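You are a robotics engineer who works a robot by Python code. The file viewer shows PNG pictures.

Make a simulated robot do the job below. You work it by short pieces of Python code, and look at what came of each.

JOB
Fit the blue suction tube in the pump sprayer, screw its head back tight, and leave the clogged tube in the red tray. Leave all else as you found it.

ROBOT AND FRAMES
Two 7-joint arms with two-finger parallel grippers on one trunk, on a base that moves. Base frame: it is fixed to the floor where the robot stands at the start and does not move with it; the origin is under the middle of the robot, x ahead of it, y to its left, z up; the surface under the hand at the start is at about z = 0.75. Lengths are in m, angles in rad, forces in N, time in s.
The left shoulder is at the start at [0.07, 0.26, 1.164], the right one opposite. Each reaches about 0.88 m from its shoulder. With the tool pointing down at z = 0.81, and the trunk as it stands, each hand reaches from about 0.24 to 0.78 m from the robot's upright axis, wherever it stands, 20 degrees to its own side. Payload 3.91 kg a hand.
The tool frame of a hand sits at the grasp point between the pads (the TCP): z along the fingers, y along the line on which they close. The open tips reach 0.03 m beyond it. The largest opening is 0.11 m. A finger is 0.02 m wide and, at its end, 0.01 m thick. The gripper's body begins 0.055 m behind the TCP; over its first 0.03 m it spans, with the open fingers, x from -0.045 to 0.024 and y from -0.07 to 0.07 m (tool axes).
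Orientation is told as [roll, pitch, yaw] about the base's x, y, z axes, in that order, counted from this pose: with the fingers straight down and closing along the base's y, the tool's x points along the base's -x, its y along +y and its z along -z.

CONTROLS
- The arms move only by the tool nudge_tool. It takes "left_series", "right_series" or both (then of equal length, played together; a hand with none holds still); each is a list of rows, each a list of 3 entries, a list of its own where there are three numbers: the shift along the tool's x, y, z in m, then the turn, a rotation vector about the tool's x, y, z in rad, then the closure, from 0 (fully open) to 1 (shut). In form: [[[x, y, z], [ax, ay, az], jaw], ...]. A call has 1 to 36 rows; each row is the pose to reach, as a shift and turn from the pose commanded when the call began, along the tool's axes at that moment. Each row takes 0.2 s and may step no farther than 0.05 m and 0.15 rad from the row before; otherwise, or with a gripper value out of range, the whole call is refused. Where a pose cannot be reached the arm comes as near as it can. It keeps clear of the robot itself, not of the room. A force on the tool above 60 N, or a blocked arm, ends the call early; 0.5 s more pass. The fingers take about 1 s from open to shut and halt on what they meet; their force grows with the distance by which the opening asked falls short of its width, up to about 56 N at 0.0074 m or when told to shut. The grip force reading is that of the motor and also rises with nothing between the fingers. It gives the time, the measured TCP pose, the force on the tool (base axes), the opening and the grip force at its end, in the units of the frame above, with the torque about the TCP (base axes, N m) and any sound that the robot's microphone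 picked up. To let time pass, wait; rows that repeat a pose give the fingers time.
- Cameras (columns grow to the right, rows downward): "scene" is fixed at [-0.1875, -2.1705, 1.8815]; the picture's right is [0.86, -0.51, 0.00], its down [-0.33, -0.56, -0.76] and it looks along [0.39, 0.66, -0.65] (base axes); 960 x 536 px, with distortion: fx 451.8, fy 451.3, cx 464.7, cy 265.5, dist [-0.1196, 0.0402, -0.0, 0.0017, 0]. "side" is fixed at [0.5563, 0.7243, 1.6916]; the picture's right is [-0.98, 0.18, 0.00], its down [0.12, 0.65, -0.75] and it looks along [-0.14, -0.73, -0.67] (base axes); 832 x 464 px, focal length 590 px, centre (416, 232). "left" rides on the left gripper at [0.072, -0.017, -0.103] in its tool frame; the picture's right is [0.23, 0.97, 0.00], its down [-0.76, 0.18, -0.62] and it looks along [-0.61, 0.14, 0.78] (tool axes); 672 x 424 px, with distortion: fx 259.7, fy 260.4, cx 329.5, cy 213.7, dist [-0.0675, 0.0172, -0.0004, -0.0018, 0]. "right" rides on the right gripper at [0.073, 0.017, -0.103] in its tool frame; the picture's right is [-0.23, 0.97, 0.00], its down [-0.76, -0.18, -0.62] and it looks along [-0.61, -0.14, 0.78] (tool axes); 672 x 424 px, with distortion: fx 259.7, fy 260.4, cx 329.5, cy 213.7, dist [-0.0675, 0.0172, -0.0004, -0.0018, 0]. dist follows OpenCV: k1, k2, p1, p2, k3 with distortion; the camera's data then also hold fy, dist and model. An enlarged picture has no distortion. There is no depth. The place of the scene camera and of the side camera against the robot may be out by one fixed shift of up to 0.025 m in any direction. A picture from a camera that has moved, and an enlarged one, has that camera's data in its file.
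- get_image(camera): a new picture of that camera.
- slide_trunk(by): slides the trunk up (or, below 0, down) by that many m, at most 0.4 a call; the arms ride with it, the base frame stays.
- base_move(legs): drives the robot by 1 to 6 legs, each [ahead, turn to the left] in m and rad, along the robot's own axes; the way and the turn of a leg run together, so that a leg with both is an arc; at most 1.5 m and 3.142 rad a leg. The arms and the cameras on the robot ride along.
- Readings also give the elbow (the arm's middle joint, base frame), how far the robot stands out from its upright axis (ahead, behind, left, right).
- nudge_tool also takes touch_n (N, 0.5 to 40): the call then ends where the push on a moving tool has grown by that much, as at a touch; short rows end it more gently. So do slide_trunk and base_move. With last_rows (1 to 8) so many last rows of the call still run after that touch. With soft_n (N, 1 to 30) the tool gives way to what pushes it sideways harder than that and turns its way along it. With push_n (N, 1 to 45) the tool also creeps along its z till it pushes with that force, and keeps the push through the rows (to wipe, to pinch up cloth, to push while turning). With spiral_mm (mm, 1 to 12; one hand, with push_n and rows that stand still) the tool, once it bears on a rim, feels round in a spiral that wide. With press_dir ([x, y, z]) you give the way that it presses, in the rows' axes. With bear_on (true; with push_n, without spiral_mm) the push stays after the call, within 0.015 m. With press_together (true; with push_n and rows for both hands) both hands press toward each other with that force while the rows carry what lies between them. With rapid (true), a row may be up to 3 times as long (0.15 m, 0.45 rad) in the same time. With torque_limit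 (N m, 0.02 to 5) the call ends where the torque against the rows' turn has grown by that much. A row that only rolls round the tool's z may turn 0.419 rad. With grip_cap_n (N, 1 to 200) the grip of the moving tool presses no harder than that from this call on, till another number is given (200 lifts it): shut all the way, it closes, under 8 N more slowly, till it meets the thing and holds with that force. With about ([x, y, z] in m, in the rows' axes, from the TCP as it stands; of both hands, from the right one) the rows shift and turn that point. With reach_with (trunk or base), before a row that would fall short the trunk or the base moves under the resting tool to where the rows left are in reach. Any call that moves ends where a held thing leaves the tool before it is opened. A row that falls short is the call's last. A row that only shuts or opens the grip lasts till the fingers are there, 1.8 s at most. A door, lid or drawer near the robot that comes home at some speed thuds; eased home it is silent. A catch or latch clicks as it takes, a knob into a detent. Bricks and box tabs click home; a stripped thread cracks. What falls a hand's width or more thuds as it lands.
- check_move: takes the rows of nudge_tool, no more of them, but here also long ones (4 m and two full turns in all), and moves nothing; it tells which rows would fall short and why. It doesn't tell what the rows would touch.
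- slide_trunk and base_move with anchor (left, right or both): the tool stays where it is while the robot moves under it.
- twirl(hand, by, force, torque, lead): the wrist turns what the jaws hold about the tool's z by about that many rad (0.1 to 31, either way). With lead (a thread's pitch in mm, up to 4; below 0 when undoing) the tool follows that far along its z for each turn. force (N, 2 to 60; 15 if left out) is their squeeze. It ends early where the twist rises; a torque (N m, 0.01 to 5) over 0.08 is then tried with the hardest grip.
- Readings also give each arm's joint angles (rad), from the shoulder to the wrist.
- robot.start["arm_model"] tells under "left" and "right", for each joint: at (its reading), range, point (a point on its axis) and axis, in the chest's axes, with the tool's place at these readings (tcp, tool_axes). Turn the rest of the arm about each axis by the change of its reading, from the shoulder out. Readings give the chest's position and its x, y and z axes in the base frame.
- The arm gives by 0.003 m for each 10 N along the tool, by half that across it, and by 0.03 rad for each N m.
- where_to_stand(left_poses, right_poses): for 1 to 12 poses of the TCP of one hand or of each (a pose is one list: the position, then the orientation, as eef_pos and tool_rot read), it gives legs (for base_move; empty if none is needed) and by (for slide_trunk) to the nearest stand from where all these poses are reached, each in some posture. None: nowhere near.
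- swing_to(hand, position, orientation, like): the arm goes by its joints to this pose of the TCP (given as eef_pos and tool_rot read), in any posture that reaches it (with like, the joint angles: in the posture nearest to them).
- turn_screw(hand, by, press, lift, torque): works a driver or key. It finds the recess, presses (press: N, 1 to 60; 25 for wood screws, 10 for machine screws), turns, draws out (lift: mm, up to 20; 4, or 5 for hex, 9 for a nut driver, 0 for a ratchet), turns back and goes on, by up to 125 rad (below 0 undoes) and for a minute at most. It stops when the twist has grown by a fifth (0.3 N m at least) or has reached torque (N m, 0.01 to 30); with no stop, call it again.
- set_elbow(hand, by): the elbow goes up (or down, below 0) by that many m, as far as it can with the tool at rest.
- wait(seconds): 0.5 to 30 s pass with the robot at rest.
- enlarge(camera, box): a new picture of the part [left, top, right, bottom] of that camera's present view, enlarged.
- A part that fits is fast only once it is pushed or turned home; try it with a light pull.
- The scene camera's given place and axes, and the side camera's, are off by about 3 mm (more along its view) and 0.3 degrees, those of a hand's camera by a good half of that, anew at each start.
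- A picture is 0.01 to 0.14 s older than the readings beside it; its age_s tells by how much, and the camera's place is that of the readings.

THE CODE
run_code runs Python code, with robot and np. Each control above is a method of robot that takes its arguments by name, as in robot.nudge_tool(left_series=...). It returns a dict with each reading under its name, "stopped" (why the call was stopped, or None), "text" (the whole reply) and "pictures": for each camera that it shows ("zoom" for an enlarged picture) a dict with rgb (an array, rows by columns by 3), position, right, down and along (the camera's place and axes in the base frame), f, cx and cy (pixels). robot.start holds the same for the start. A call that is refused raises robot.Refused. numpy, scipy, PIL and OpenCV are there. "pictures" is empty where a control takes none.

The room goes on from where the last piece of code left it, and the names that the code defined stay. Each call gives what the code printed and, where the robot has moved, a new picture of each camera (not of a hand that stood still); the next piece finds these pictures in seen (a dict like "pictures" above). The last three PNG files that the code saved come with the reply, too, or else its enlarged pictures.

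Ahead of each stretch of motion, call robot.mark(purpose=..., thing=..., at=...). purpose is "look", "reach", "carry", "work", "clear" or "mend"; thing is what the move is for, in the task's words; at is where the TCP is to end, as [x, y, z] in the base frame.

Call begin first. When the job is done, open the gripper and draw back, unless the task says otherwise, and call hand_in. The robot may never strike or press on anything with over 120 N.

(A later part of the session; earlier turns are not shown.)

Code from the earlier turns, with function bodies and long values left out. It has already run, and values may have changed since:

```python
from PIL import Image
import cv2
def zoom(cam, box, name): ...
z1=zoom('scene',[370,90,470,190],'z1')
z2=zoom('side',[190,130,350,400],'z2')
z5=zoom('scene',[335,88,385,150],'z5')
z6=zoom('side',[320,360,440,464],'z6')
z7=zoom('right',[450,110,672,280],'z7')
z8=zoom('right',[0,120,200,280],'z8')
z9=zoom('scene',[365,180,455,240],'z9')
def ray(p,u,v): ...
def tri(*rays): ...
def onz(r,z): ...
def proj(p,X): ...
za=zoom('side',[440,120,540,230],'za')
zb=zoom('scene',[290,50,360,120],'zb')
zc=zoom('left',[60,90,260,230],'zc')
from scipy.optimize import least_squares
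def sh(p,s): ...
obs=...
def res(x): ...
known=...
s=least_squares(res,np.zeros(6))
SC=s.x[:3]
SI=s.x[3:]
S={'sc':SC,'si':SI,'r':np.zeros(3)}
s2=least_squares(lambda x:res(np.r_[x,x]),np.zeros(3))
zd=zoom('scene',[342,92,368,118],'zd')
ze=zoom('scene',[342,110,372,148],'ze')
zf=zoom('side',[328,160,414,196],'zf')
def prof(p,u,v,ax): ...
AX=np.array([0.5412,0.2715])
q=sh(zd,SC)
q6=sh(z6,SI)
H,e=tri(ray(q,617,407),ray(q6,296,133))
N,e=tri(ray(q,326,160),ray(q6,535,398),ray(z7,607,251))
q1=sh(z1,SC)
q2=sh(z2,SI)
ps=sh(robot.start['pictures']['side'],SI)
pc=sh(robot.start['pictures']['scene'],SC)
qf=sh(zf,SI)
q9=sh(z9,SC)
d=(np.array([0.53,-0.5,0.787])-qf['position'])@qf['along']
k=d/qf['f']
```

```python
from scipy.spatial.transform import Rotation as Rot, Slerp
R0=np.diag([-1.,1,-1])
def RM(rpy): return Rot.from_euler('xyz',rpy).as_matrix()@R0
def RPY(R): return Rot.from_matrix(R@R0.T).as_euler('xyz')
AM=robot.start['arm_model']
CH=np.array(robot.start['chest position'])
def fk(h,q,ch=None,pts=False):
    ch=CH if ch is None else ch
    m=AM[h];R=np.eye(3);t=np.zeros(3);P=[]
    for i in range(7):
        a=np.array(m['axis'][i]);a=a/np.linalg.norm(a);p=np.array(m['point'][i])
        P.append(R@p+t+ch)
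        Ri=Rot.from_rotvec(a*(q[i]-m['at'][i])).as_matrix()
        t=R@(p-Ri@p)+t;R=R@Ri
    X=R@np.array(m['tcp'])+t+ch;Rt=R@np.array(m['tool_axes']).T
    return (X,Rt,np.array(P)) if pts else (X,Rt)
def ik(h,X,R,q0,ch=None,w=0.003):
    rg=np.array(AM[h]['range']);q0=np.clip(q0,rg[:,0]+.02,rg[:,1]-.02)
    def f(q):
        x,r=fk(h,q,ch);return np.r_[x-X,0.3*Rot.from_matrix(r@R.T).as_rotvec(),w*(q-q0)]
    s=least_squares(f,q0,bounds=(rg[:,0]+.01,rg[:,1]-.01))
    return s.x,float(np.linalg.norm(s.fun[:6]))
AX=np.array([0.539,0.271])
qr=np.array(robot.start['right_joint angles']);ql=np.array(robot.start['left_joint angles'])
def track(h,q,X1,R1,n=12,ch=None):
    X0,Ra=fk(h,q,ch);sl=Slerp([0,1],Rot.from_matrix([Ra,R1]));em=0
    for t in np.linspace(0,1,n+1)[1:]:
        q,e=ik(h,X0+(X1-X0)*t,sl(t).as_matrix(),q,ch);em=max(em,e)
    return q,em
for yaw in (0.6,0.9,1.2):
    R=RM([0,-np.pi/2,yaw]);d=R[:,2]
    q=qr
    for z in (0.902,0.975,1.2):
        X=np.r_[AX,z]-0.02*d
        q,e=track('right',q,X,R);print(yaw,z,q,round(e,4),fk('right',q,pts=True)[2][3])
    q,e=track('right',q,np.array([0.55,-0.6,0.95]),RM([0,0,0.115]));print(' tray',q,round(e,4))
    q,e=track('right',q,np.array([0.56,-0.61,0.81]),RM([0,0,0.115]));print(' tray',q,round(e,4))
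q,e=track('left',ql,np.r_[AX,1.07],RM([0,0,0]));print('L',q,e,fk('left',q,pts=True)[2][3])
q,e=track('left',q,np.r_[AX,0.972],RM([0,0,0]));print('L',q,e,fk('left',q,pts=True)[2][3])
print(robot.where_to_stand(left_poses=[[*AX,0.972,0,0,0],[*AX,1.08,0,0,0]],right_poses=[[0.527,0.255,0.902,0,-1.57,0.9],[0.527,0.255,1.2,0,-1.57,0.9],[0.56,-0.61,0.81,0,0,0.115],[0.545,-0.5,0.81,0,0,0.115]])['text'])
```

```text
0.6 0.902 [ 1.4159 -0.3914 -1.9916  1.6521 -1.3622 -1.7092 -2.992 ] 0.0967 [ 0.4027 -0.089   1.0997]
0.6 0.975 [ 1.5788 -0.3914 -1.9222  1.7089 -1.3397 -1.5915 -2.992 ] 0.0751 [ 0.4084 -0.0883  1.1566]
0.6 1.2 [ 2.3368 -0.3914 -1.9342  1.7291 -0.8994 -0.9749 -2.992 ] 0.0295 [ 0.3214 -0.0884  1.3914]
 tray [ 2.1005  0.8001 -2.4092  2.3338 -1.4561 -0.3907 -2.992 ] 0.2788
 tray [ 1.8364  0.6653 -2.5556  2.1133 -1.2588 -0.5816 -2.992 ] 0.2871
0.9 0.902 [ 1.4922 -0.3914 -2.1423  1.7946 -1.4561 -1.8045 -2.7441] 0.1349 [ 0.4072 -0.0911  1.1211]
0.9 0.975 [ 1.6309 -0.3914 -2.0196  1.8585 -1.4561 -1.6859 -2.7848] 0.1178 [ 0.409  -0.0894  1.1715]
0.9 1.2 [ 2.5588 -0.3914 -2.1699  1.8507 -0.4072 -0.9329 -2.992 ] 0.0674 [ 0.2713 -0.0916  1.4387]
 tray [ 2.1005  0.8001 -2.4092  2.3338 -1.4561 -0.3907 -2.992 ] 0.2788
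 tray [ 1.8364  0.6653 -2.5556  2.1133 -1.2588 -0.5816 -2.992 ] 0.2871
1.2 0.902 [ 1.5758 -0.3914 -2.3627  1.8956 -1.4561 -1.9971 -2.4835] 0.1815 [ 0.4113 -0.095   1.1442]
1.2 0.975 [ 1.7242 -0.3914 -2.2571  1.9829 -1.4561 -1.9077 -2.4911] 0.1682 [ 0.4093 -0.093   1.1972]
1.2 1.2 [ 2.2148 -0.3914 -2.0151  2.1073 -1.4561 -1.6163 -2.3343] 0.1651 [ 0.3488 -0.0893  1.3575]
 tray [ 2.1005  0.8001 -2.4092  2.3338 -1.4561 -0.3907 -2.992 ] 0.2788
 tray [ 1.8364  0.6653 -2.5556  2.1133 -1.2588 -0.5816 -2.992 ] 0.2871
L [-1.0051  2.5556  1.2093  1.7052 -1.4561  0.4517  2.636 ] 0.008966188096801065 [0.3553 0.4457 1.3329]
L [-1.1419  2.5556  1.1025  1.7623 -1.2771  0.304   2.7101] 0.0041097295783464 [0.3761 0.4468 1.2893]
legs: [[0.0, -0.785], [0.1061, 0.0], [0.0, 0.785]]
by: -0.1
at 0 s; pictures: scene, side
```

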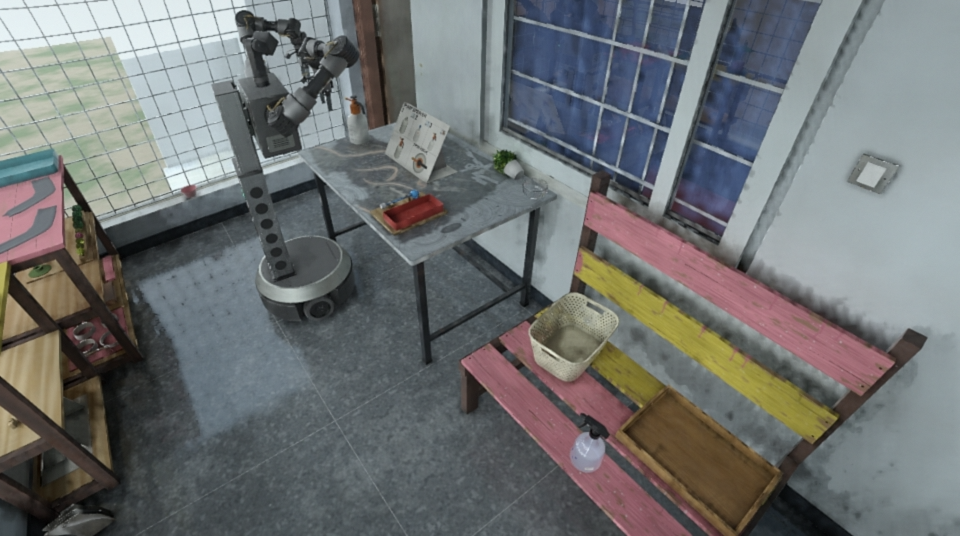

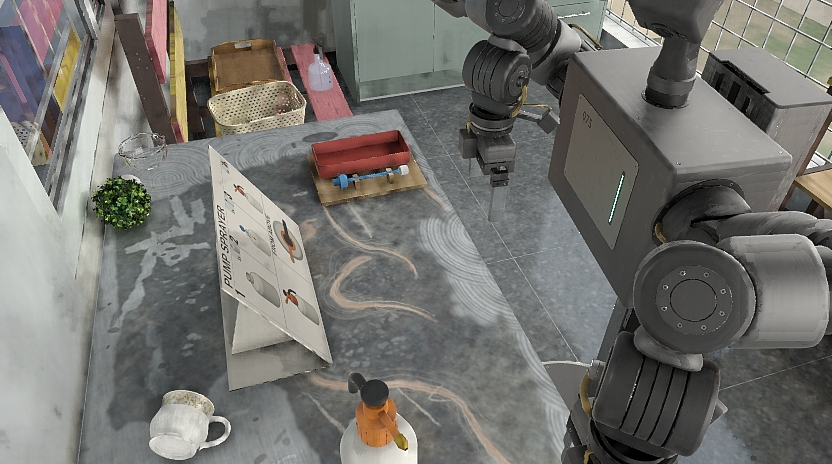

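```python
rng=np.random.default_rng(0)
def rv(a,t):
    K=np.array([[0,-a[2],a[1]],[a[2],0,-a[0]],[-a[1],a[0],0]]);return np.eye(3)+np.sin(t)*K+(1-np.cos(t))*K@K
PRE={h:([np.array(a)/np.linalg.norm(a) for a in AM[h]['axis']],[np.array(p) for p in AM[h]['point']],np.array(AM[h]['at']),np.array(AM[h]['tcp']),np.array(AM[h]['tool_axes']).T,np.array(AM[h]['range'])) for h in AM}
def fk(h,q,ch=None,pts=False):
    ch=CH if ch is None else ch
    A,Pp,at,tcp,ta,_=PRE[h];R=np.eye(3);t=np.zeros(3);P=[]
    if len(ch)>3: R=rv([0,0,1],ch[3])
    t=np.array(ch[:3],float)
    for i in range(7):
        p=Pp[i]
        if pts:P.append(R@p+t)
        Ri=rv(A[i],q[i]-at[i]);t=R@(p-Ri@p)+t;R=R@Ri
    return (R@tcp+t,R@ta,np.array(P)) if pts else (R@tcp+t,R@ta)
def margin(h,q,n=7):
    rg=PRE[h][5];return float(np.minimum(q-rg[:,0],rg[:,1]-q)[:n].min())
def sols(h,X,R,ch=None,n=14):
    rg=PRE[h][5];out=[]
    for i in range(n):
        q,e=ik(h,X,R,rng.uniform(rg[:,0],rg[:,1])*0.8,ch,w=0.001)
        if e<0.001: out.append(q)
    return sorted(out,key=lambda q:-margin(h,q))
import time;t0=time.time()
for dz in (0,):
  ch=CH+[0,0,dz]
  for yaw in (0.7,1.1):
    for z in (0.902,1.2):
        R=RM([0,-np.pi/2,yaw]);X=np.r_[AX,z]-0.02*R[:,2]
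        ss=sols('right',X,R,ch);print(dz,yaw,z,len(ss))
        for q in ss[:3]:print('   ',q.round(2),round(margin('right',q),2),fk('right',q,ch,True)[2][3])
  ss=sols('right',np.array([0.545,-0.5,0.81]),RM([0,0,0.115]),ch);print('tube')
  for q in ss[:4]:print('   ',q.round(2),round(margin('right',q),2),fk('right',q,ch,True)[2][3])
  for z in (0.972,1.08):
    ss=sols('left',np.r_[AX,z],RM([0,0,1.5]),ch);print('left',z)
    for q in ss[:6]:print('   ',q.round(2),round(margin('left',q,6),2),fk('left',q,ch,True)[2][3])
print(time.time()-t0)
```

```text
0 0.7 0.902 8
    [ 0.72 -0.2  -1.54  1.35  0.7  -0.51  0.52] 0.2 [ 0.3109 -0.1537  0.8909]
    [ 0.71 -0.2  -1.53  1.35  0.69 -0.5   0.51] 0.2 [ 0.3084 -0.1533  0.8889]
    [ 0.49 -0.26 -1.2   1.38  0.49 -0.37  0.21] 0.14 [ 0.2473 -0.1345  0.853 ]
0 0.7 1.2 8
    [ 1.65 -0.16 -1.48  1.7  -0.27 -1.15  1.78] 0.24 [ 0.4368 -0.1678  1.1955]
    [ 1.58 -0.17 -1.43  1.7  -0.2  -1.16  1.63] 0.24 [ 0.4379 -0.1671  1.1713]
    [ 1.29 -0.23 -1.24  1.7   0.13 -1.17  0.98] 0.17 [ 0.4204 -0.1453  1.0745]
0 1.1 0.902 7
    [ 0.96 -0.04 -1.66  1.37  0.35 -0.23  0.97] 0.36 [ 0.3772 -0.2132  0.9465]
    [ 0.78 -0.05 -1.35  1.38  0.13 -0.19  0.73] 0.35 [ 0.3392 -0.2087  0.9019]
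    [ 0.76 -0.06 -1.32  1.38  0.1  -0.18  0.7 ] 0.34 [ 0.335  -0.2073  0.8979]
0 1.1 1.2 10
    [ 1.61 -0.01 -1.48  1.67 -0.12 -0.58  1.62] 0.39 [ 0.4476 -0.2263  1.1809]
    [ 1.59 -0.01 -1.46  1.67 -0.13 -0.58  1.61] 0.39 [ 0.4477 -0.2259  1.1763]
    [ 1.76 -0.01 -1.68  1.68  0.01 -0.57  1.78] 0.39 [ 0.4417 -0.2256  1.2324]
tube
    [1.84 0.21 2.52 1.41 0.59 0.39 2.9 ] 0.05 [ 0.4299 -0.3549  1.2373]
    [ 1.36  0.92 -1.51  1.21 -1.42 -0.08  1.73] 0.04 [ 0.3183 -0.542   1.1135]
    [ 1.33  0.92 -1.44  1.2  -1.46 -0.11  1.72] 0.01 [ 0.3175 -0.5414  1.1069]
    [1.85 0.22 2.56 1.42 0.55 0.4  2.88] 0.01 [ 0.4278 -0.3598  1.241 ]
left 0.972
    [ 2.06  0.54 -2.17  1.76 -1.17  0.35 -2.05] 0.29 [0.3753 0.4335 1.309 ]
    [ 1.91  0.6  -1.89  1.73 -1.41  0.26 -2.11] 0.06 [0.3833 0.4491 1.2658]
    [ 1.88  0.6  -1.83  1.72 -1.46  0.24 -2.12] 0.01 [0.3852 0.4511 1.2559]
    [ 2.2  -0.39  2.45  1.8   0.86  0.44 -1.37] 0.01 [0.3721 0.1346 1.3563]
    [ 2.2  -0.39  2.45  1.8   0.86  0.44 -1.37] 0.01 [0.3721 0.1346 1.3564]
left 1.08
    [ 2.43  0.38 -2.51  1.74 -0.92  0.68 -2.01] 0.06 [0.3218 0.3857 1.4194]
    [ 2.17  0.54 -1.98  1.66 -1.46  0.5  -2.17] 0.01 [0.356  0.4311 1.3465]
    [ 2.17  0.54 -1.98  1.66 -1.46  0.5  -2.17] 0.01 [0.356  0.4311 1.3465]
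    [ 2.38 -0.39  2.38  1.73  1.03  0.66 -1.28] 0.01 [0.3334 0.1362 1.4076]
    [ 2.17  0.54 -1.98  1.66 -1.46  0.5  -2.17] 0.01 [0.356  0.4311 1.3465]
    [ 2.38 -0.39  2.38  1.73  1.03  0.66 -1.28] 0.01 [0.3334 0.1362 1.4076]
3.9895260334014893
at 0 s; pictures: none, as the robot has not moved
```

```python
from scipy.optimize import minimize
def best(h,X,R,q0,ch,n=6):
    rg=PRE[h][5]
    def eq(x):
        p,r=fk(h,x[:7],ch);return np.r_[p-X,0.3*Rot.from_matrix(r@R.T).as_rotvec()]
    cons=[{'type':'eq','fun':eq},{'type':'ineq','fun':lambda x:np.r_[(x[:7]-rg[:,0]-x[7])[:n],(rg[:,1]-x[:7]-x[7])[:n]]}]
    s=minimize(lambda x:-x[7],np.r_[q0,0],constraints=cons,method='SLSQP',options={'maxiter':100})
    return s.x[:7].round(2),round(s.x[7],2),round(np.linalg.norm(eq(s.x)),4)
for dz in (0,0.05,0.1,0.15):
    ch=CH+[0,0,dz];print('dz',dz)
    for z in (0.972,1.07):
        print('  L1',z,best('left',np.r_[AX,z],RM([0,0,0]),[-1,2.5,1.1,1.7,-1.3,0.3,2.7],ch))
        print('  L2',z,best('left',np.r_[AX,z],RM([0,0,1.5]),[2.06,0.54,-2.17,1.76,-1.17,0.35,-2.05],ch))
    R=RM([0,-np.pi/2,1.05])
    for z in (0.902,1.2):
        print('  R',z,best('right',np.r_[AX,z]-0.02*R[:,2],R,[0.96,-0.04,-1.66,1.37,0.35,-0.23,0.97],ch))
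    print('  tray',best('right',np.array([0.56,-0.61,0.80]),RM([0,0,0.115]),[1.36,0.92,-1.51,1.21,-1.42,-0.08,1.73],ch))
    print('  over',best('right',np.array([0.5,-0.5,1.0]),RM([0,0,0.115]),[1.36,0.92,-1.51,1.21,-1.42,-0.08,1.73],ch))
```

```text
dz 0
  L1 0.972 (array([-1.15,  2.57,  1.12,  1.75, -1.29,  0.3 ,  2.7 ]), np.float64(-0.0), np.float64(0.0))
  L2 0.972 (array([ 2.09,  0.53, -2.22,  1.77, -1.12,  0.37, -2.03]), np.float64(0.34), np.float64(0.0))
  L1 1.07 (array([-1.02,  2.59,  1.22,  1.66, -1.49,  0.46,  2.61]), np.float64(-0.02), np.float64(0.0))
  L2 1.07 (array([ 2.31,  0.48, -2.27,  1.72, -1.17,  0.59, -2.08]), np.float64(0.3), np.float64(0.0))
  R 0.902 (array([ 0.9 , -0.05, -1.59,  1.38,  0.34, -0.27,  0.88]), np.float64(0.35), np.float64(0.0))
  R 1.2 (array([ 1.68, -0.02, -1.56,  1.69, -0.08, -0.65,  1.7 ]), np.float64(0.38), np.float64(0.0))
  tray (array([ 1.56,  0.81, -2.2 ,  0.77, -1.1 ,  0.43,  1.52]), np.float64(0.37), np.float64(0.0))
  over (array([ 2.28,  0.94, -2.41,  1.62, -1.31,  0.39,  2.02]), np.float64(0.15), np.float64(0.0))
dz 0.05
  L1 0.972 (array([-1.18,  2.6 ,  0.97,  1.76, -1.13,  0.25,  2.74]), np.float64(-0.03), np.float64(0.0))
  L2 0.972 (array([ 1.97,  0.54, -2.2 ,  1.76, -1.1 ,  0.26, -2.04]), np.float64(0.36), np.float64(0.0))
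  L1 1.07 (array([-1.13,  2.56,  1.26,  1.71, -1.46,  0.35,  2.66]), np.float64(0.01), np.float64(0.0))
  L2 1.07 (array([ 2.2 ,  0.51, -2.24,  1.76, -1.14,  0.47, -2.05]), np.float64(0.32), np.float64(0.0))
  R 0.902 (array([ 0.81, -0.08, -1.58,  1.24,  0.36, -0.14,  0.83]), np.float64(0.32), np.float64(0.0))
  R 1.2 (array([ 1.53, -0.02, -1.57,  1.69,  0.03, -0.66,  1.52]), np.float64(0.38), np.float64(0.0))
  tray (array([ 1.41,  0.75, -2.14,  0.6 , -1.04,  0.47,  1.47]), np.float64(0.42), np.float64(0.0))
  over (array([ 2.15,  0.97, -2.36,  1.63, -1.26,  0.3 ,  2.03]), np.float64(0.21), np.float64(0.0))
dz 0.1
  L1 0.972 (array([-1.23,  2.64,  0.84,  1.74, -0.97,  0.21,  2.76]), np.float64(-0.08), np.float64(0.0))
  L2 0.972 (array([ 1.85,  0.54, -2.18,  1.72, -1.08,  0.17, -2.06]), np.float64(0.39), np.float64(0.0))
  L1 1.07 (array([-1.15,  2.57,  1.11,  1.75, -1.29,  0.3 ,  2.71]), np.float64(-0.0), np.float64(0.0))
  L2 1.07 (array([ 2.09,  0.53, -2.22,  1.77, -1.12,  0.36, -2.03]), np.float64(0.35), np.float64(0.0))
  R 0.902 (array([ 0.72, -0.12, -1.55,  1.07,  0.36,  0.02,  0.79]), np.float64(0.28), np.float64(0.0))
  R 1.2 (array([ 1.38, -0.02, -1.59,  1.68,  0.13, -0.63,  1.34]), np.float64(0.38), np.float64(0.0))
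  tray (array([ 1.25,  0.62, -2.25,  0.35, -0.9 ,  0.66,  1.51]), np.float64(0.31), np.float64(0.0))
  over (array([ 2.01,  0.99, -2.3 ,  1.62, -1.2 ,  0.22,  2.03]), np.float64(0.26), np.float64(0.0))
dz 0.15
  L1 0.972 (array([-1.29,  2.7 ,  0.71,  1.7 , -0.81,  0.17,  2.78]), np.float64(-0.14), np.float64(0.0))
  L2 0.972 (array([ 1.73,  0.53, -2.16,  1.67, -1.06,  0.09, -2.1 ]), np.float64(0.41), np.float64(0.0))
  L1 1.07 (array([-1.19,  2.6 ,  0.96,  1.76, -1.12,  0.25,  2.74]), np.float64(-0.03), np.float64(0.0))
  L2 1.07 (array([ 1.97,  0.54, -2.2 ,  1.76, -1.1 ,  0.26, -2.04]), np.float64(0.37), np.float64(0.0))
  R 0.902 (array([ 0.63, -0.2 , -1.47,  0.83,  0.33,  0.22,  0.72]), np.float64(0.2), np.float64(0.0))
  R 1.2 (array([ 1.24, -0.02, -1.59,  1.64,  0.21, -0.57,  1.18]), np.float64(0.38), np.float64(0.0))
  tray (array([ 1.1 ,  0.54, -2.6 ,  0.18, -0.43,  0.92,  1.97]), np.float64(-0.04), np.float64(0.0))
  over (array([ 1.85,  1.  , -2.24,  1.58, -1.14,  0.15,  2.02]), np.float64(0.33), np.float64(0.0))
at 0 s; pictures: none, as the robot has not moved
```

```python
print('wall foot',[onz(ray(pc,u,v),0) for u,v in [(130,250),(230,214),(310,190)]])
pl=robot.start['pictures']['left'];print([onz(ray(pl,u,v),0) for u,v in [(452,165),(518,5)]])
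YAW=1.05
RH=RM([0,-np.pi/2,YAW]);dH=RH[:,2]
Xpre=np.r_[AX,0.905]-0.14*dH
qR,m,e=best('right',Xpre,RH,[0.9,-0.05,-1.59,1.38,0.34,-0.27,0.88],CH);print(qR,m,e)
for t in np.linspace(0,1,9):
    X,R,P=fk('right',qr+(qR-qr)*t,pts=True);print(round(t,2),X,R[:,2],P[3],P[5])
qL,m,e=best('left',np.r_[AX-[0.0,0],1.10],RM([0,0,1.6]),[2.3,0.5,-2.27,1.7,-1.17,0.6,-2.0],CH);print(qL,m,e)
for t in np.linspace(0,1,9):
    X,R,P=fk('left',ql+(qL-ql)*t,pts=True);print(round(t,2),X,R[:,2],P[3],P[5])
```

```text
wall foot [array([-1.0397,  1.1102,  0.    ]), array([-0.3095,  1.1965,  0.    ]), array([0.3383, 1.2106, 0.    ])]
[array([0.7499, 1.2717, 0.    ]), array([0.0674, 1.1834, 0.    ])]
[ 0.8   0.24 -1.59  1.83  0.4  -0.38  0.72] 0.64 0.0
0.0 [ 0.3161 -0.008   1.1222] [ 0.0015  0.0012 -1.    ] [ 0.3723 -0.2496  1.3935] [ 0.3158 -0.0082  1.3122]
0.12 [0.3092 0.0465 1.0902] [-0.1839  0.239  -0.9535] [ 0.4081 -0.2583  1.3365] [0.3441 0.0011 1.2714]
0.25 [0.3038 0.0985 1.0731] [-0.3333  0.4725 -0.8159] [ 0.4331 -0.267   1.274 ] [0.3671 0.0087 1.2281]
0.38 [0.3083 0.1435 1.0666] [-0.4057  0.6823 -0.6082] [ 0.4465 -0.2757  1.2081] [0.3853 0.0138 1.1821]
0.5 [0.3274 0.1773 1.0624] [-0.3751  0.8496 -0.3708] [ 0.4478 -0.2844  1.1409] [0.3985 0.0159 1.1329]
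0.62 [0.3605 0.1965 1.0507] [-0.2388  0.9589 -0.1532] [ 0.4371 -0.2932  1.0747] [0.4057 0.0143 1.0799]
0.75 [0.4018 0.1988 1.0227] [-0.0188  0.9998 -0.0018] [ 0.4147 -0.3019  1.0116] [0.4053 0.0088 1.0232]
0.88 [0.4415 0.1831 0.9733] [0.243  0.9686 0.052 ] [ 0.3814 -0.3106  0.9536] [ 0.3953 -0.0009  0.9636]
1.0 [0.4675 0.1502 0.9026] [ 0.495   0.8689 -0.0009] [ 0.3383 -0.3193  0.9028] [ 0.3735 -0.0149  0.9029]
[ 2.37  0.45 -2.29  1.68 -1.19  0.66 -2.02] 0.28 0.0
0.0 [0.3471 0.5062 1.1219] [ 0.0004  0.0005 -1.    ] [0.1006 0.5416 1.418 ] [0.347  0.5061 1.3119]
0.12 [0.3259 0.5352 1.0778] [ 0.1034 -0.2438 -0.9643] [0.0477 0.5965 1.3402] [0.3062 0.5816 1.261 ]
0.25 [0.3369 0.5182 1.0206] [ 0.1569 -0.4749 -0.8659] [0.0448 0.6298 1.2498] [0.3071 0.6085 1.1851]
0.38 [0.3744 0.4634 0.9781] [ 0.1248 -0.6504 -0.7493] [0.0904 0.6396 1.1752] [0.3508 0.587  1.1205]
0.5 [0.4196 0.3882 0.963 ] [ 0.0146 -0.7342 -0.6787] [0.1685 0.6264 1.1394] [0.4169 0.5277 1.0919]
0.62 [0.4571 0.3149 0.9714] [-0.1178 -0.7045 -0.6999] [0.2541 0.5924 1.1532] [0.4795 0.4488 1.1044]
0.75 [0.4852 0.2642 0.9944] [-0.1933 -0.5575 -0.8073] [0.3209 0.5412 1.2132] [0.5219 0.3701 1.1478]
0.88 [0.5121 0.249  1.0329] [-0.1529 -0.3099 -0.9384] [0.349  0.477  1.3037] [0.5411 0.3079 1.2112]
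1.0 [0.5397 0.2708 1.1018] [ 0.0039  0.0037 -1.    ] [0.329  0.4043 1.4018] [0.5389 0.2701 1.2918]
at 0 s; pictures: none, as the robot has not moved
```

```python
LAST=robot.start
def st(r,hs=('left','right')):
    global LAST;LAST=r
    print('t',r['t'],'stopped:',r['stopped'],'chest',r['chest position'][2])
    for h in hs: print(' ',h,r[h+'_eef_pos'],r[h+'_tool_rot'],'F',r[h+'_wrist_force'],'T',r[h+'_torque'],'w',r[h+'_width'],'g',r[h+'_grasp_force'],'q',r[h+'_joint angles'])
    for k in r:
        if k not in robot.start: print('  ',k,r[k])
def pose(h): return np.array(LAST[h+'_eef_pos']),RM(LAST[h+'_tool_rot'])
Xpre=np.r_[AX,0.91]-0.18*dH
qR,m,e=best('right',Xpre,RH,[0.9,-0.05,-1.59,1.38,0.34,-0.27,0.88],CH);print(qR,m,e)
for t in np.linspace(0.5,1,5):
    X,R,P=fk('right',qr+(qR-qr)*t,pts=True);print(round(t,2),X,R[:,2],P[3],P[5])
robot.mark(purpose='reach',thing='pump sprayer bottle',at=list(np.r_[AX,0.902]-0.02*dH))
r=robot.swing_to(hand='right',position=list(Xpre),orientation=[0,-np.pi/2,YAW],like=list(qR))
st(r);print(r['text'])
```

```text
[ 1.05  0.28 -2.    1.95  0.76 -0.46  0.81] 0.57 0.0
0.5 [0.3204 0.1638 1.0427] [-0.3544  0.839  -0.4128] [ 0.4476 -0.2921  1.1819] [0.3876 0.0043 1.1212]
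0.62 [0.3478 0.1793 1.0319] [-0.2269  0.9535 -0.1982] [ 0.4448 -0.3031  1.1251] [ 0.3908 -0.0019  1.0696]
0.75 [0.384  0.177  1.0087] [-0.0158  0.9991 -0.0405] [ 0.4333 -0.3143  1.0698] [ 0.387  -0.0128  1.0166]
0.88 [0.4206 0.1555 0.9679] [0.2404 0.9703 0.0283] [ 0.4134 -0.3256  1.0171] [ 0.3749 -0.0289  0.9626]
1.0 [0.4467 0.1153 0.9085] [ 0.4926  0.8703 -0.0033] [ 0.3856 -0.337   0.9684] [ 0.3532 -0.0501  0.9092]
t 4.1 stopped: None chest 1.1642
  left [0.347, 0.5055, 1.1214] [-0.001, 0.0, 0.0] F [0.1, -0.7, 0.4] T [-0.02, 0.01, -0.01] w 0.1099 g 0.0 q [-0.002, 2.297, 0.072, 2.07, -1.22, 0.654, 2.217]
  right [0.4499, 0.1157, 0.91] [-0.11, -1.569, 1.162] F [-0.3, 0.1, -0.6] T [0.03, -0.02, -0.06] w 0.1101 g 0.0 q [1.045, 0.283, -1.983, 1.95, 0.745, -0.463, 0.803]
t: 4.1
left_eef_pos: [0.347, 0.5055, 1.1214]
left_tool_rot: [-0.001, 0.0, 0.0]
left_wrist_force: [0.1, -0.7, 0.4]
left_torque: [-0.02, 0.01, -0.01]
left_width: 0.1099
left_grasp_force: 0.0
left_joint angles: [-0.002, 2.297, 0.072, 2.07, -1.22, 0.654, 2.217]
left_elbow: [0.0999, 0.5419, 1.417]
right_eef_pos: [0.4499, 0.1157, 0.91]
right_tool_rot: [-0.11, -1.569, 1.162]
right_wrist_force: [-0.3, 0.1, -0.6]
right_torque: [0.03, -0.02, -0.06]
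right_width: 0.1101
right_grasp_force: 0.0
right_joint angles: [1.045, 0.283, -1.983, 1.95, 0.745, -0.463, 0.803]
right_elbow: [0.3826, -0.3392, 0.9661]
trunk travel left (down, up): [-0.674, 0.266]
robot x, y, heading: [-0.0005, -0.0002, 0.002]
stands out: [0.521, 0.284, 0.624, 0.406]
chest position: [-0.0002, 0.0009, 1.1642]
chest axes: [[1.0, 0.0, -0.0001], [0.0, 1.0, -0.0003], [0.0001, 0.0003, 1.0]]
at 4 s; pictures: scene, right, side
```

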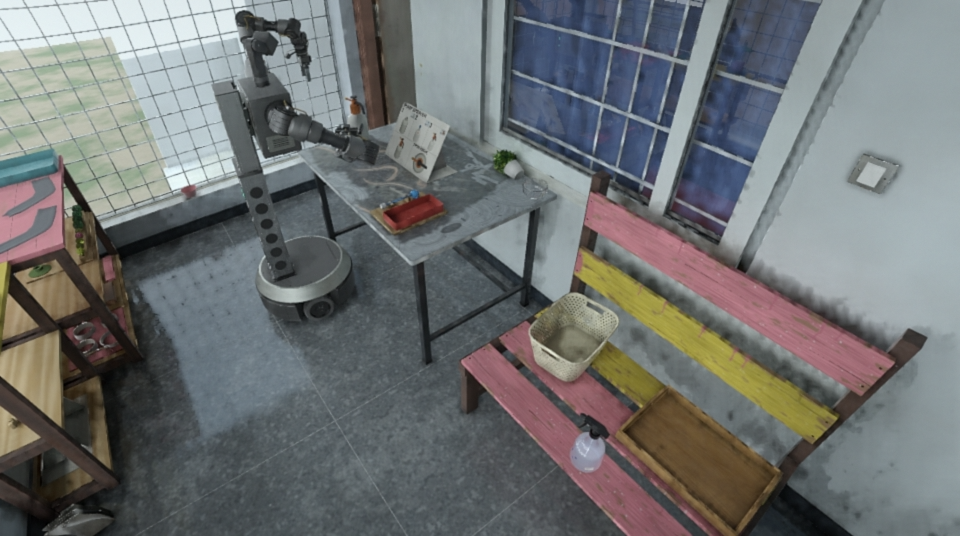

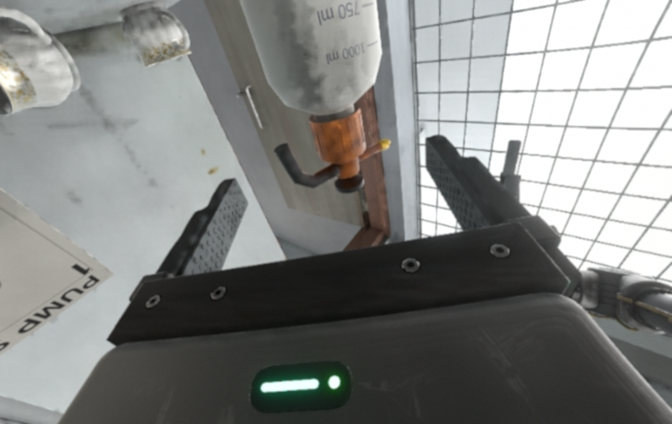

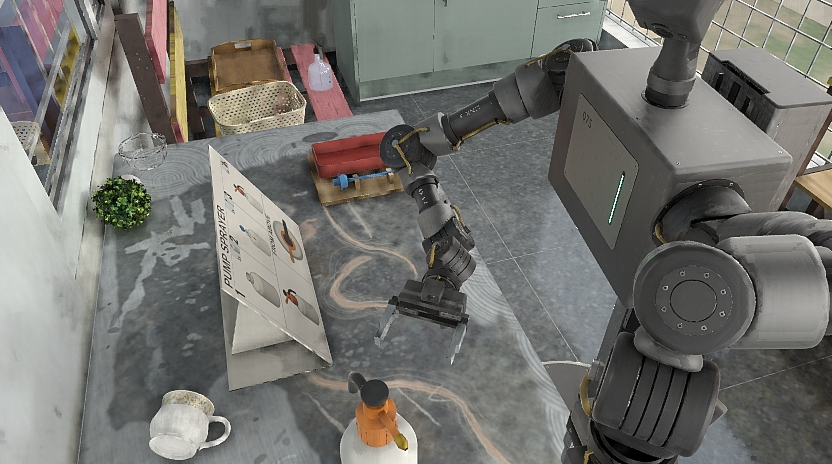

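```python
y1=zoom('right',[230,30,430,200],'y1')
y2=zoom('side',[330,300,490,464],'y2')
y3=zoom('right',[200,110,480,230],'y3')
def circle(c,rad,z,n=72):
    a=np.linspace(0,2*np.pi,n);return np.c_[c[0]+rad*np.cos(a),c[1]+rad*np.sin(a),np.full(n,z)]
def overlay(p,curves,name,k=2):
    im=cv2.resize(p['rgb'],None,fx=k,fy=k,interpolation=cv2.INTER_CUBIC).copy()
    for c in curves:
        uv=(proj(p,np.atleast_2d(c))+0.5)*k-0.5
        for u,v in uv:
            if abs(u)<1e4 and abs(v)<1e4: cv2.circle(im,(int(round(u)),int(round(v))),1,(0,255,0),-1)
    Image.fromarray(im).save(name+'.png')
def spr(c): return [circle(c,0.057,0.876),circle(c,0.047,0.902),circle(c,0.028,0.924),circle(c,0.028,0.967),circle(c,0.019,1.017),circle(c,0.019,1.009)]
overlay(y1,spr(AX),'y1')
overlay(sh(y2,SI),spr(AX)+[pose('right')[0]+np.array([[x,y,0.03] for x in (-.01,.01) for y in (-.065,-.055,.055,.065)])@pose('right')[1].T],'y2')
overlay(y3,[pose('right')[0]+np.array([[x,y,z] for x in (-.01,.01) for y in (-.055,.055) for z in (0.03,0.02,0.01,0,-.01,-.02)])@pose('right')[1].T],'y3')
```

```text
at 4 s; pictures: y1.png, y2.png, y3.png
```

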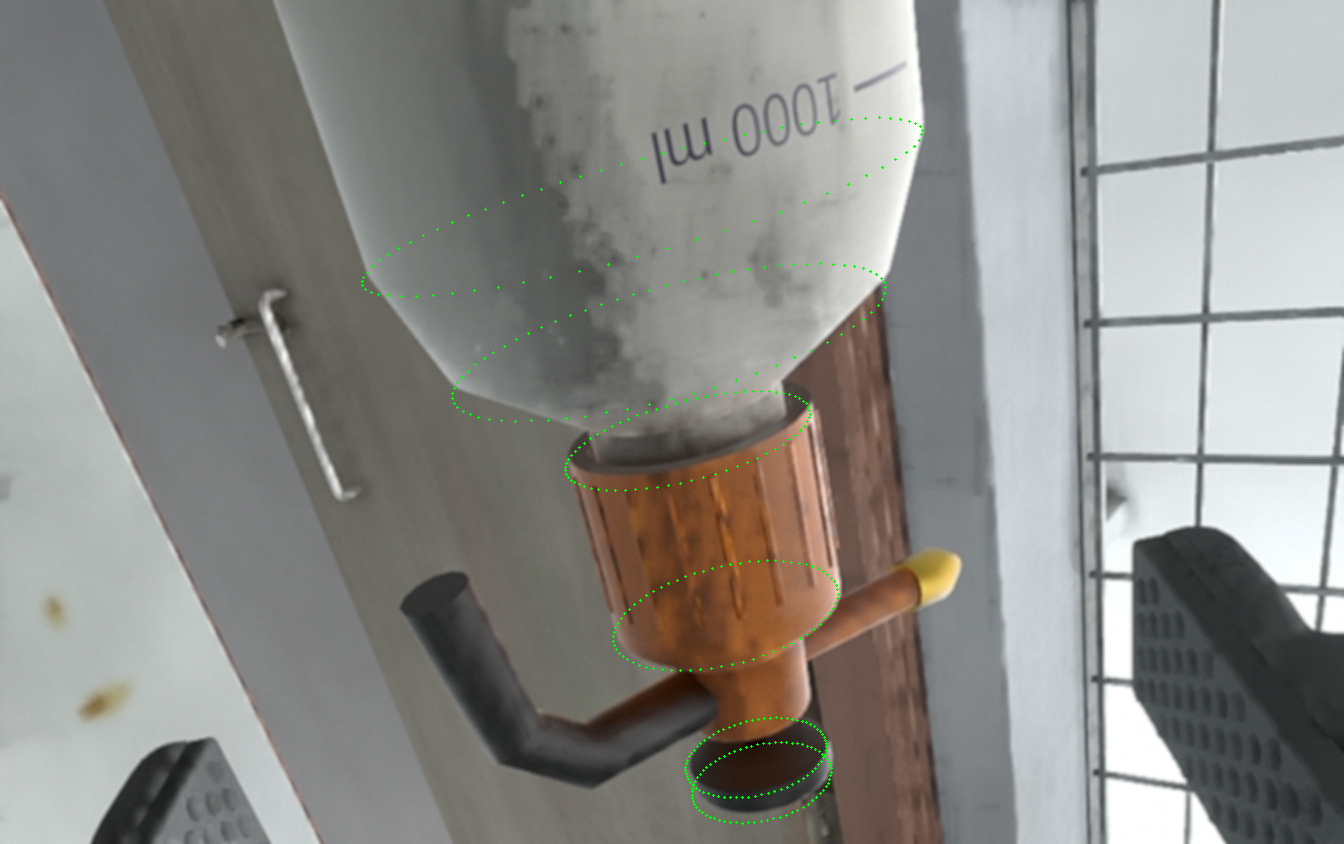

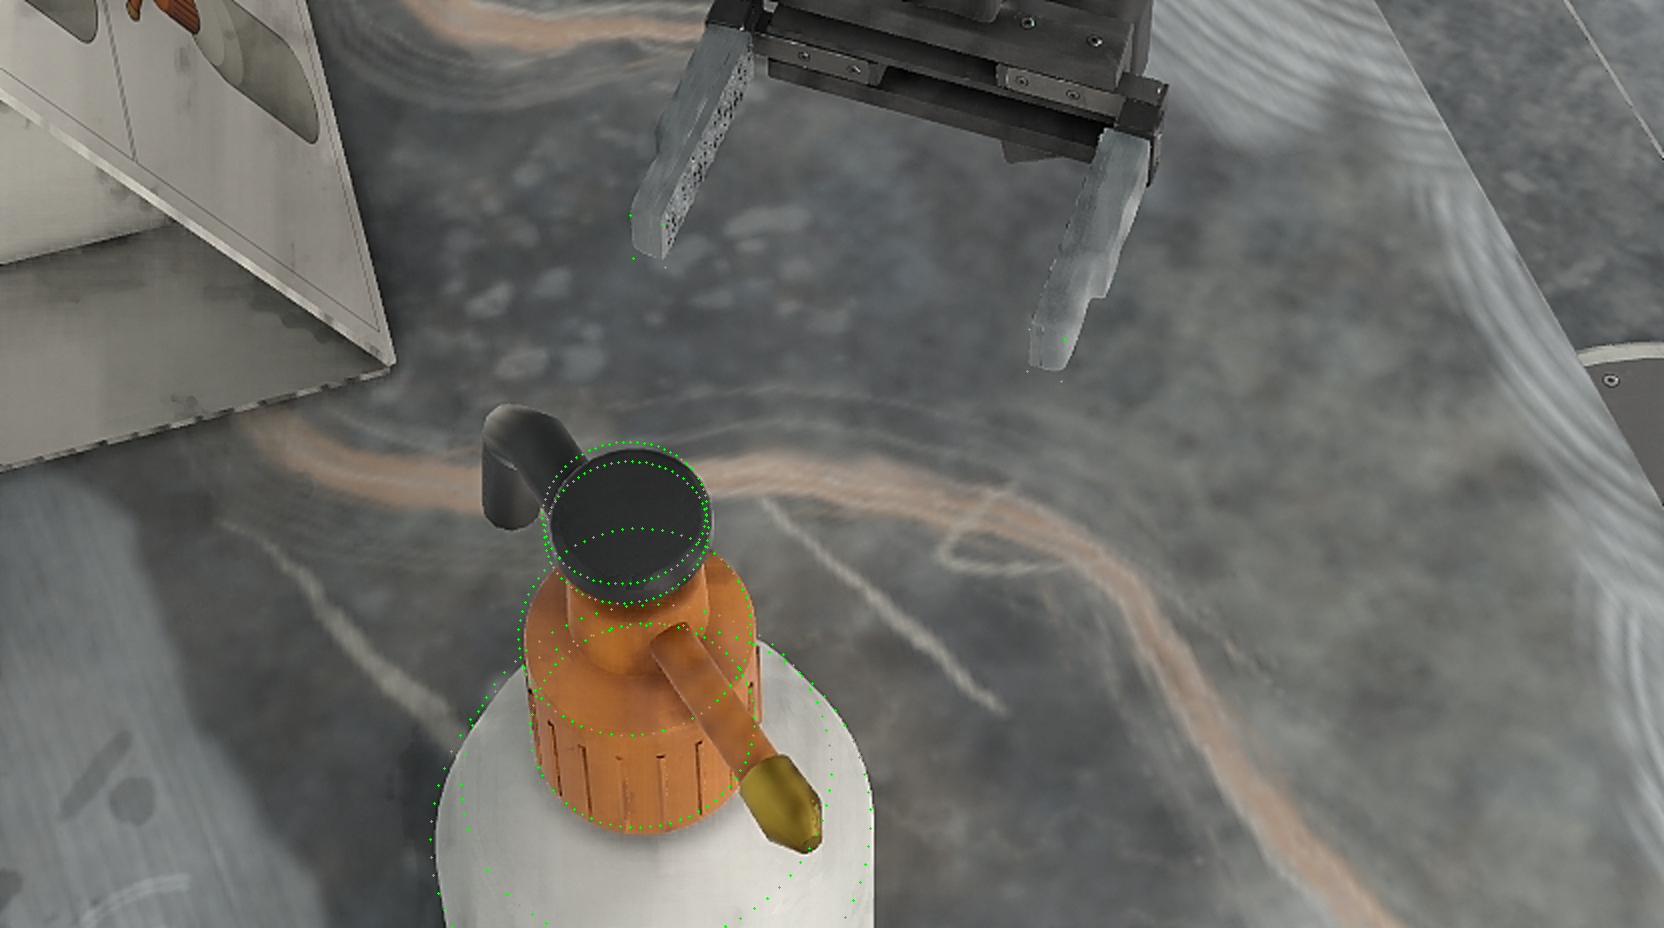

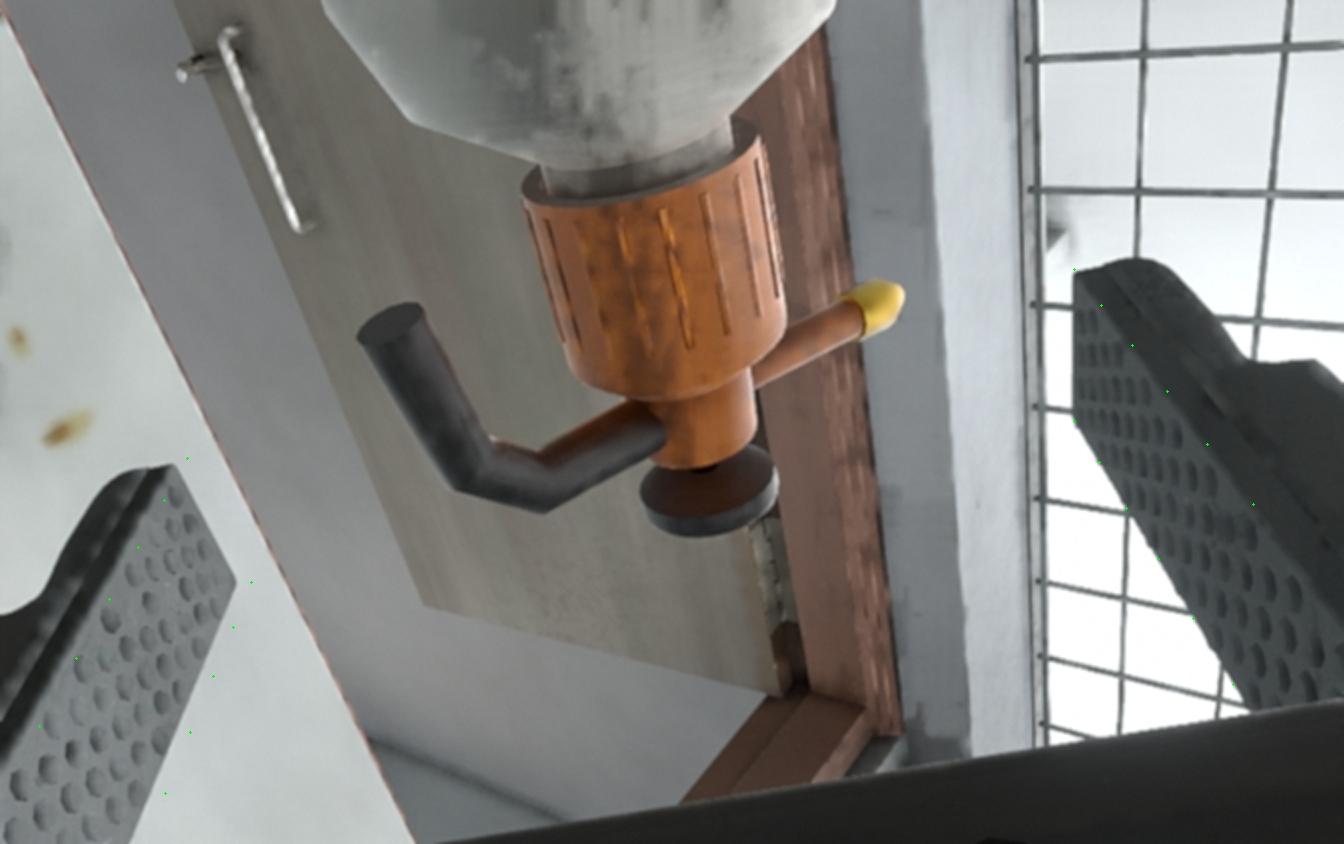

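```python
AX=np.array([0.5383,0.2722])
print('handle',tri(ray(y1,217.5,296),ray(sh(zd,SC),617,407),ray(q6,296,133)))
XL=np.array([0.48,0.42,1.13])
qL,m,e=best('left',XL,RM([0,0,1.4]),[2.3,0.5,-2.27,1.7,-1.17,0.6,-2.0],CH);print(qL,m,e)
for t in np.linspace(0,1,9):
    X,R,P=fk('left',ql+(qL-ql)*t,pts=True)
    pts=X+np.array([[0,.065,.03],[0,-.065,.03],[.09,0,-.1],[0,0,.03]])@R.T
    print(round(t,2),X,np.linalg.norm(pts[:,:2]-AX,axis=1).min().round(3),np.linalg.norm(pts-N,axis=1).min().round(3))
```

```text
handle (array([0.5662, 0.2069, 0.9296]), [0.0008, 0.0018, 0.0012])
[ 2.58  0.74 -2.46  1.75 -1.36  0.65 -2.56] 0.1 0.0
0.0 [0.3471 0.5062 1.1219] 0.255 0.213
0.12 [0.3149 0.5433 1.0863] 0.321 0.265
0.25 [0.3133 0.5375 1.0329] 0.336 0.258
0.38 [0.3404 0.4982 0.9892] 0.249 0.173
0.5 [0.3802 0.4433 0.97  ] 0.162 0.093
0.62 [0.418  0.3937 0.9756] 0.124 0.086
0.75 [0.4486 0.3679 1.0013] 0.101 0.067
0.88 [0.4721 0.3766 1.0493] 0.056 0.05
1.0 [0.4809 0.4192 1.1283] 0.094 0.128
at 4 s; pictures: none, as the robot has not moved
```

```python
XL=np.array([0.52,0.40,1.135])
qL,m,e=best('left',XL,RM([0,0,1.4]),[2.3,0.5,-2.27,1.7,-1.17,0.6,-2.0],CH);print(qL,m,e)
robot.mark(purpose='reach',thing='sprayer head',at=[*AX,0.97])
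try:
    r=robot.swing_to(hand='left',position=list(XL),orientation=[0,0,1.4],like=list(qL));st(r)
except robot.Refused as ex: print(ex)
```

```text
[ 2.5   0.63 -2.44  1.59 -1.35  0.7  -2.6 ] 0.12 0.0
t 9.9 stopped: None chest 1.1644
  left [0.5196, 0.3986, 1.1345] [-0.002, 0.0, 1.401] F [-0.1, 0.2, 0.3] T [0.02, 0.0, 0.02] w 0.1099 g 0.0 q [2.487, 0.644, -2.41, 1.59, -1.377, 0.681, -2.606]
  right [0.4498, 0.1157, 0.9103] [-0.69, -1.567, 1.745] F [0.0, 0.6, 0.1] T [0.01, 0.01, 0.01] w 0.1101 g 0.0 q [1.045, 0.283, -1.983, 1.95, 0.745, -0.463, 0.801]
at 10 s; pictures: scene, right, left, side
```

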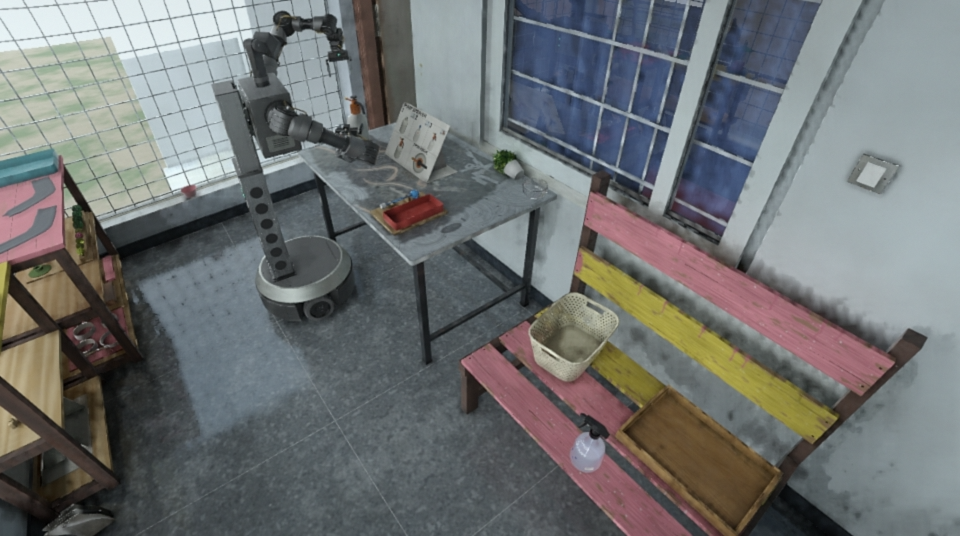

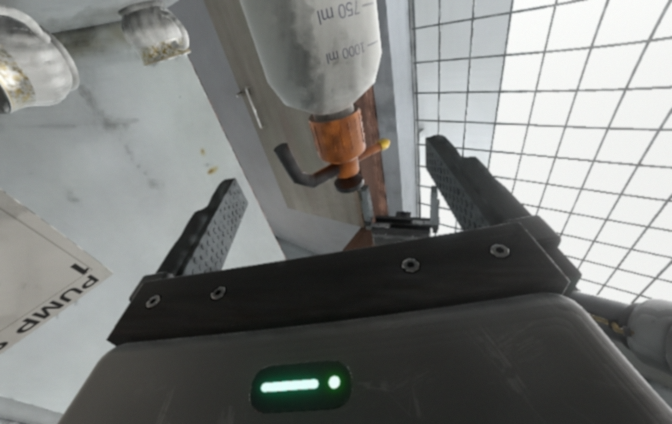

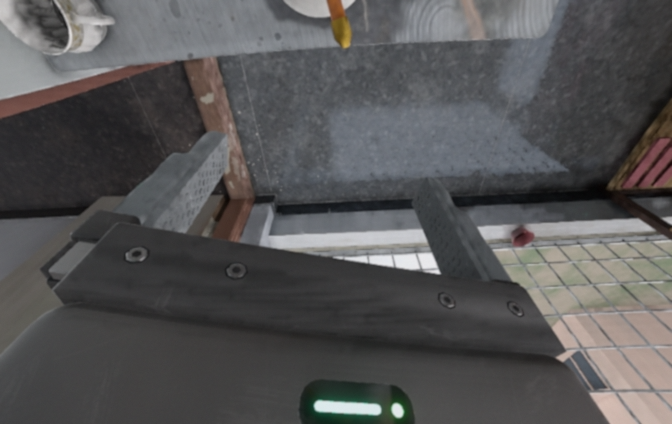

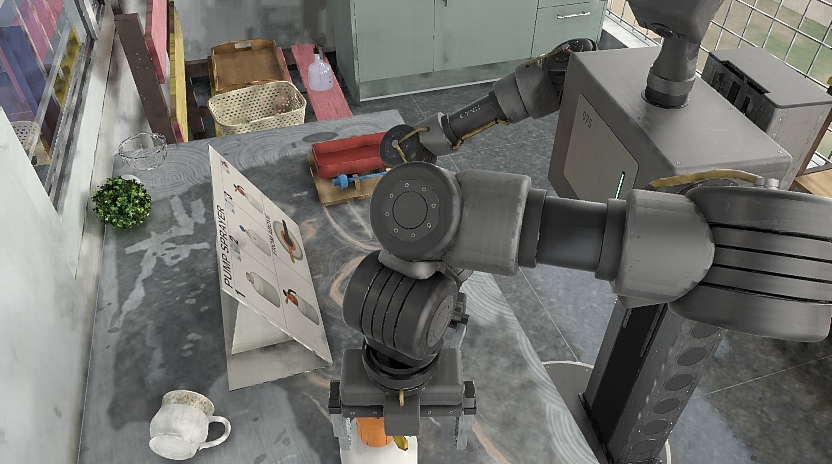

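```python
from scipy.interpolate import PchipInterpolator
def jaw(w): return float(np.clip(1-w/0.11,0,1))
CMD={'left':(XL,RM([0,0,1.4])),'right':(Xpre,RH)}
def torows(base,poses):
    X0,Rb=base
    return [[list(map(float,Rb.T@(X-X0))),list(map(float,Rot.from_matrix(Rb.T@R).as_rotvec())),float(j)] for X,R,j in poses]
def ease(n):
    t=np.linspace(0,1,n+1)[1:];return 0.35*t+0.65*t*t*(3-2*t)
def seg(a,b,n,j0,j1=None,lin=False):
    j1=j0 if j1 is None else j1
    sl=Slerp([0,1],Rot.from_matrix([a[1],b[1]]))
    ts=np.linspace(0,1,n+1)[1:] if lin else np.clip(ease(n),0,1)
    return [(a[0]+(b[0]-a[0])*t,sl(t).as_matrix(),j0+(j1-j0)*t) for t in ts]
def go(left=None,right=None,check=False,**kw):
    a={}
    if left is not None:a['left_series']=torows(CMD['left'],left)
    if right is not None:a['right_series']=torows(CMD['right'],right)
    if check:
        print(robot.check_move(**a)['text']);return
    r=robot.nudge_tool(**a,**kw);st(r)
    for h,p in (('left',left),('right',right)):
        if p is not None: CMD[h]=pose(h) if r['stopped'] else (p[-1][0],p[-1][1])
    return r
RG=RM([0,-np.pi/2-0.07,YAW]);XG=np.r_[AX,0.8995]-0.018*RG[:,2]
pr=seg(CMD['right'],(XG,RG),10,0)
plf=seg(CMD['left'],(np.r_[AX,1.06],RM([0,0,1.4])),10,0,jaw(0.085))
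go(plf,pr,check=True)
robot.mark(purpose='reach',thing='pump sprayer bottle and head',at=list(XG))
r=go(plf,pr)
```

```text
every row is in reach
t 12.3 stopped: None chest 1.1646
  left [0.5382, 0.2722, 1.0595] [0.003, -0.004, 1.401] F [0.7, -0.3, -0.4] T [-0.01, 0.04, 0.02] w 0.0863 g 0.2 q [2.264, 0.501, -2.213, 1.721, -1.22, 0.548, -2.19]
  right [0.5305, 0.2571, 0.8975] [-3.095, -1.505, -2.139] F [0.2, -0.8, -0.9] T [0.02, 0.02, 0.02] w 0.1101 g 0.0 q [1.023, -0.096, -1.868, 1.295, 0.599, -0.265, 1.066]
   left joints allow a turn about the tool's z of [0.873, -5.236]
   right joints allow a turn about the tool's z of [2.618, -4.538]
at 12 s; pictures: scene, right, left, side
```

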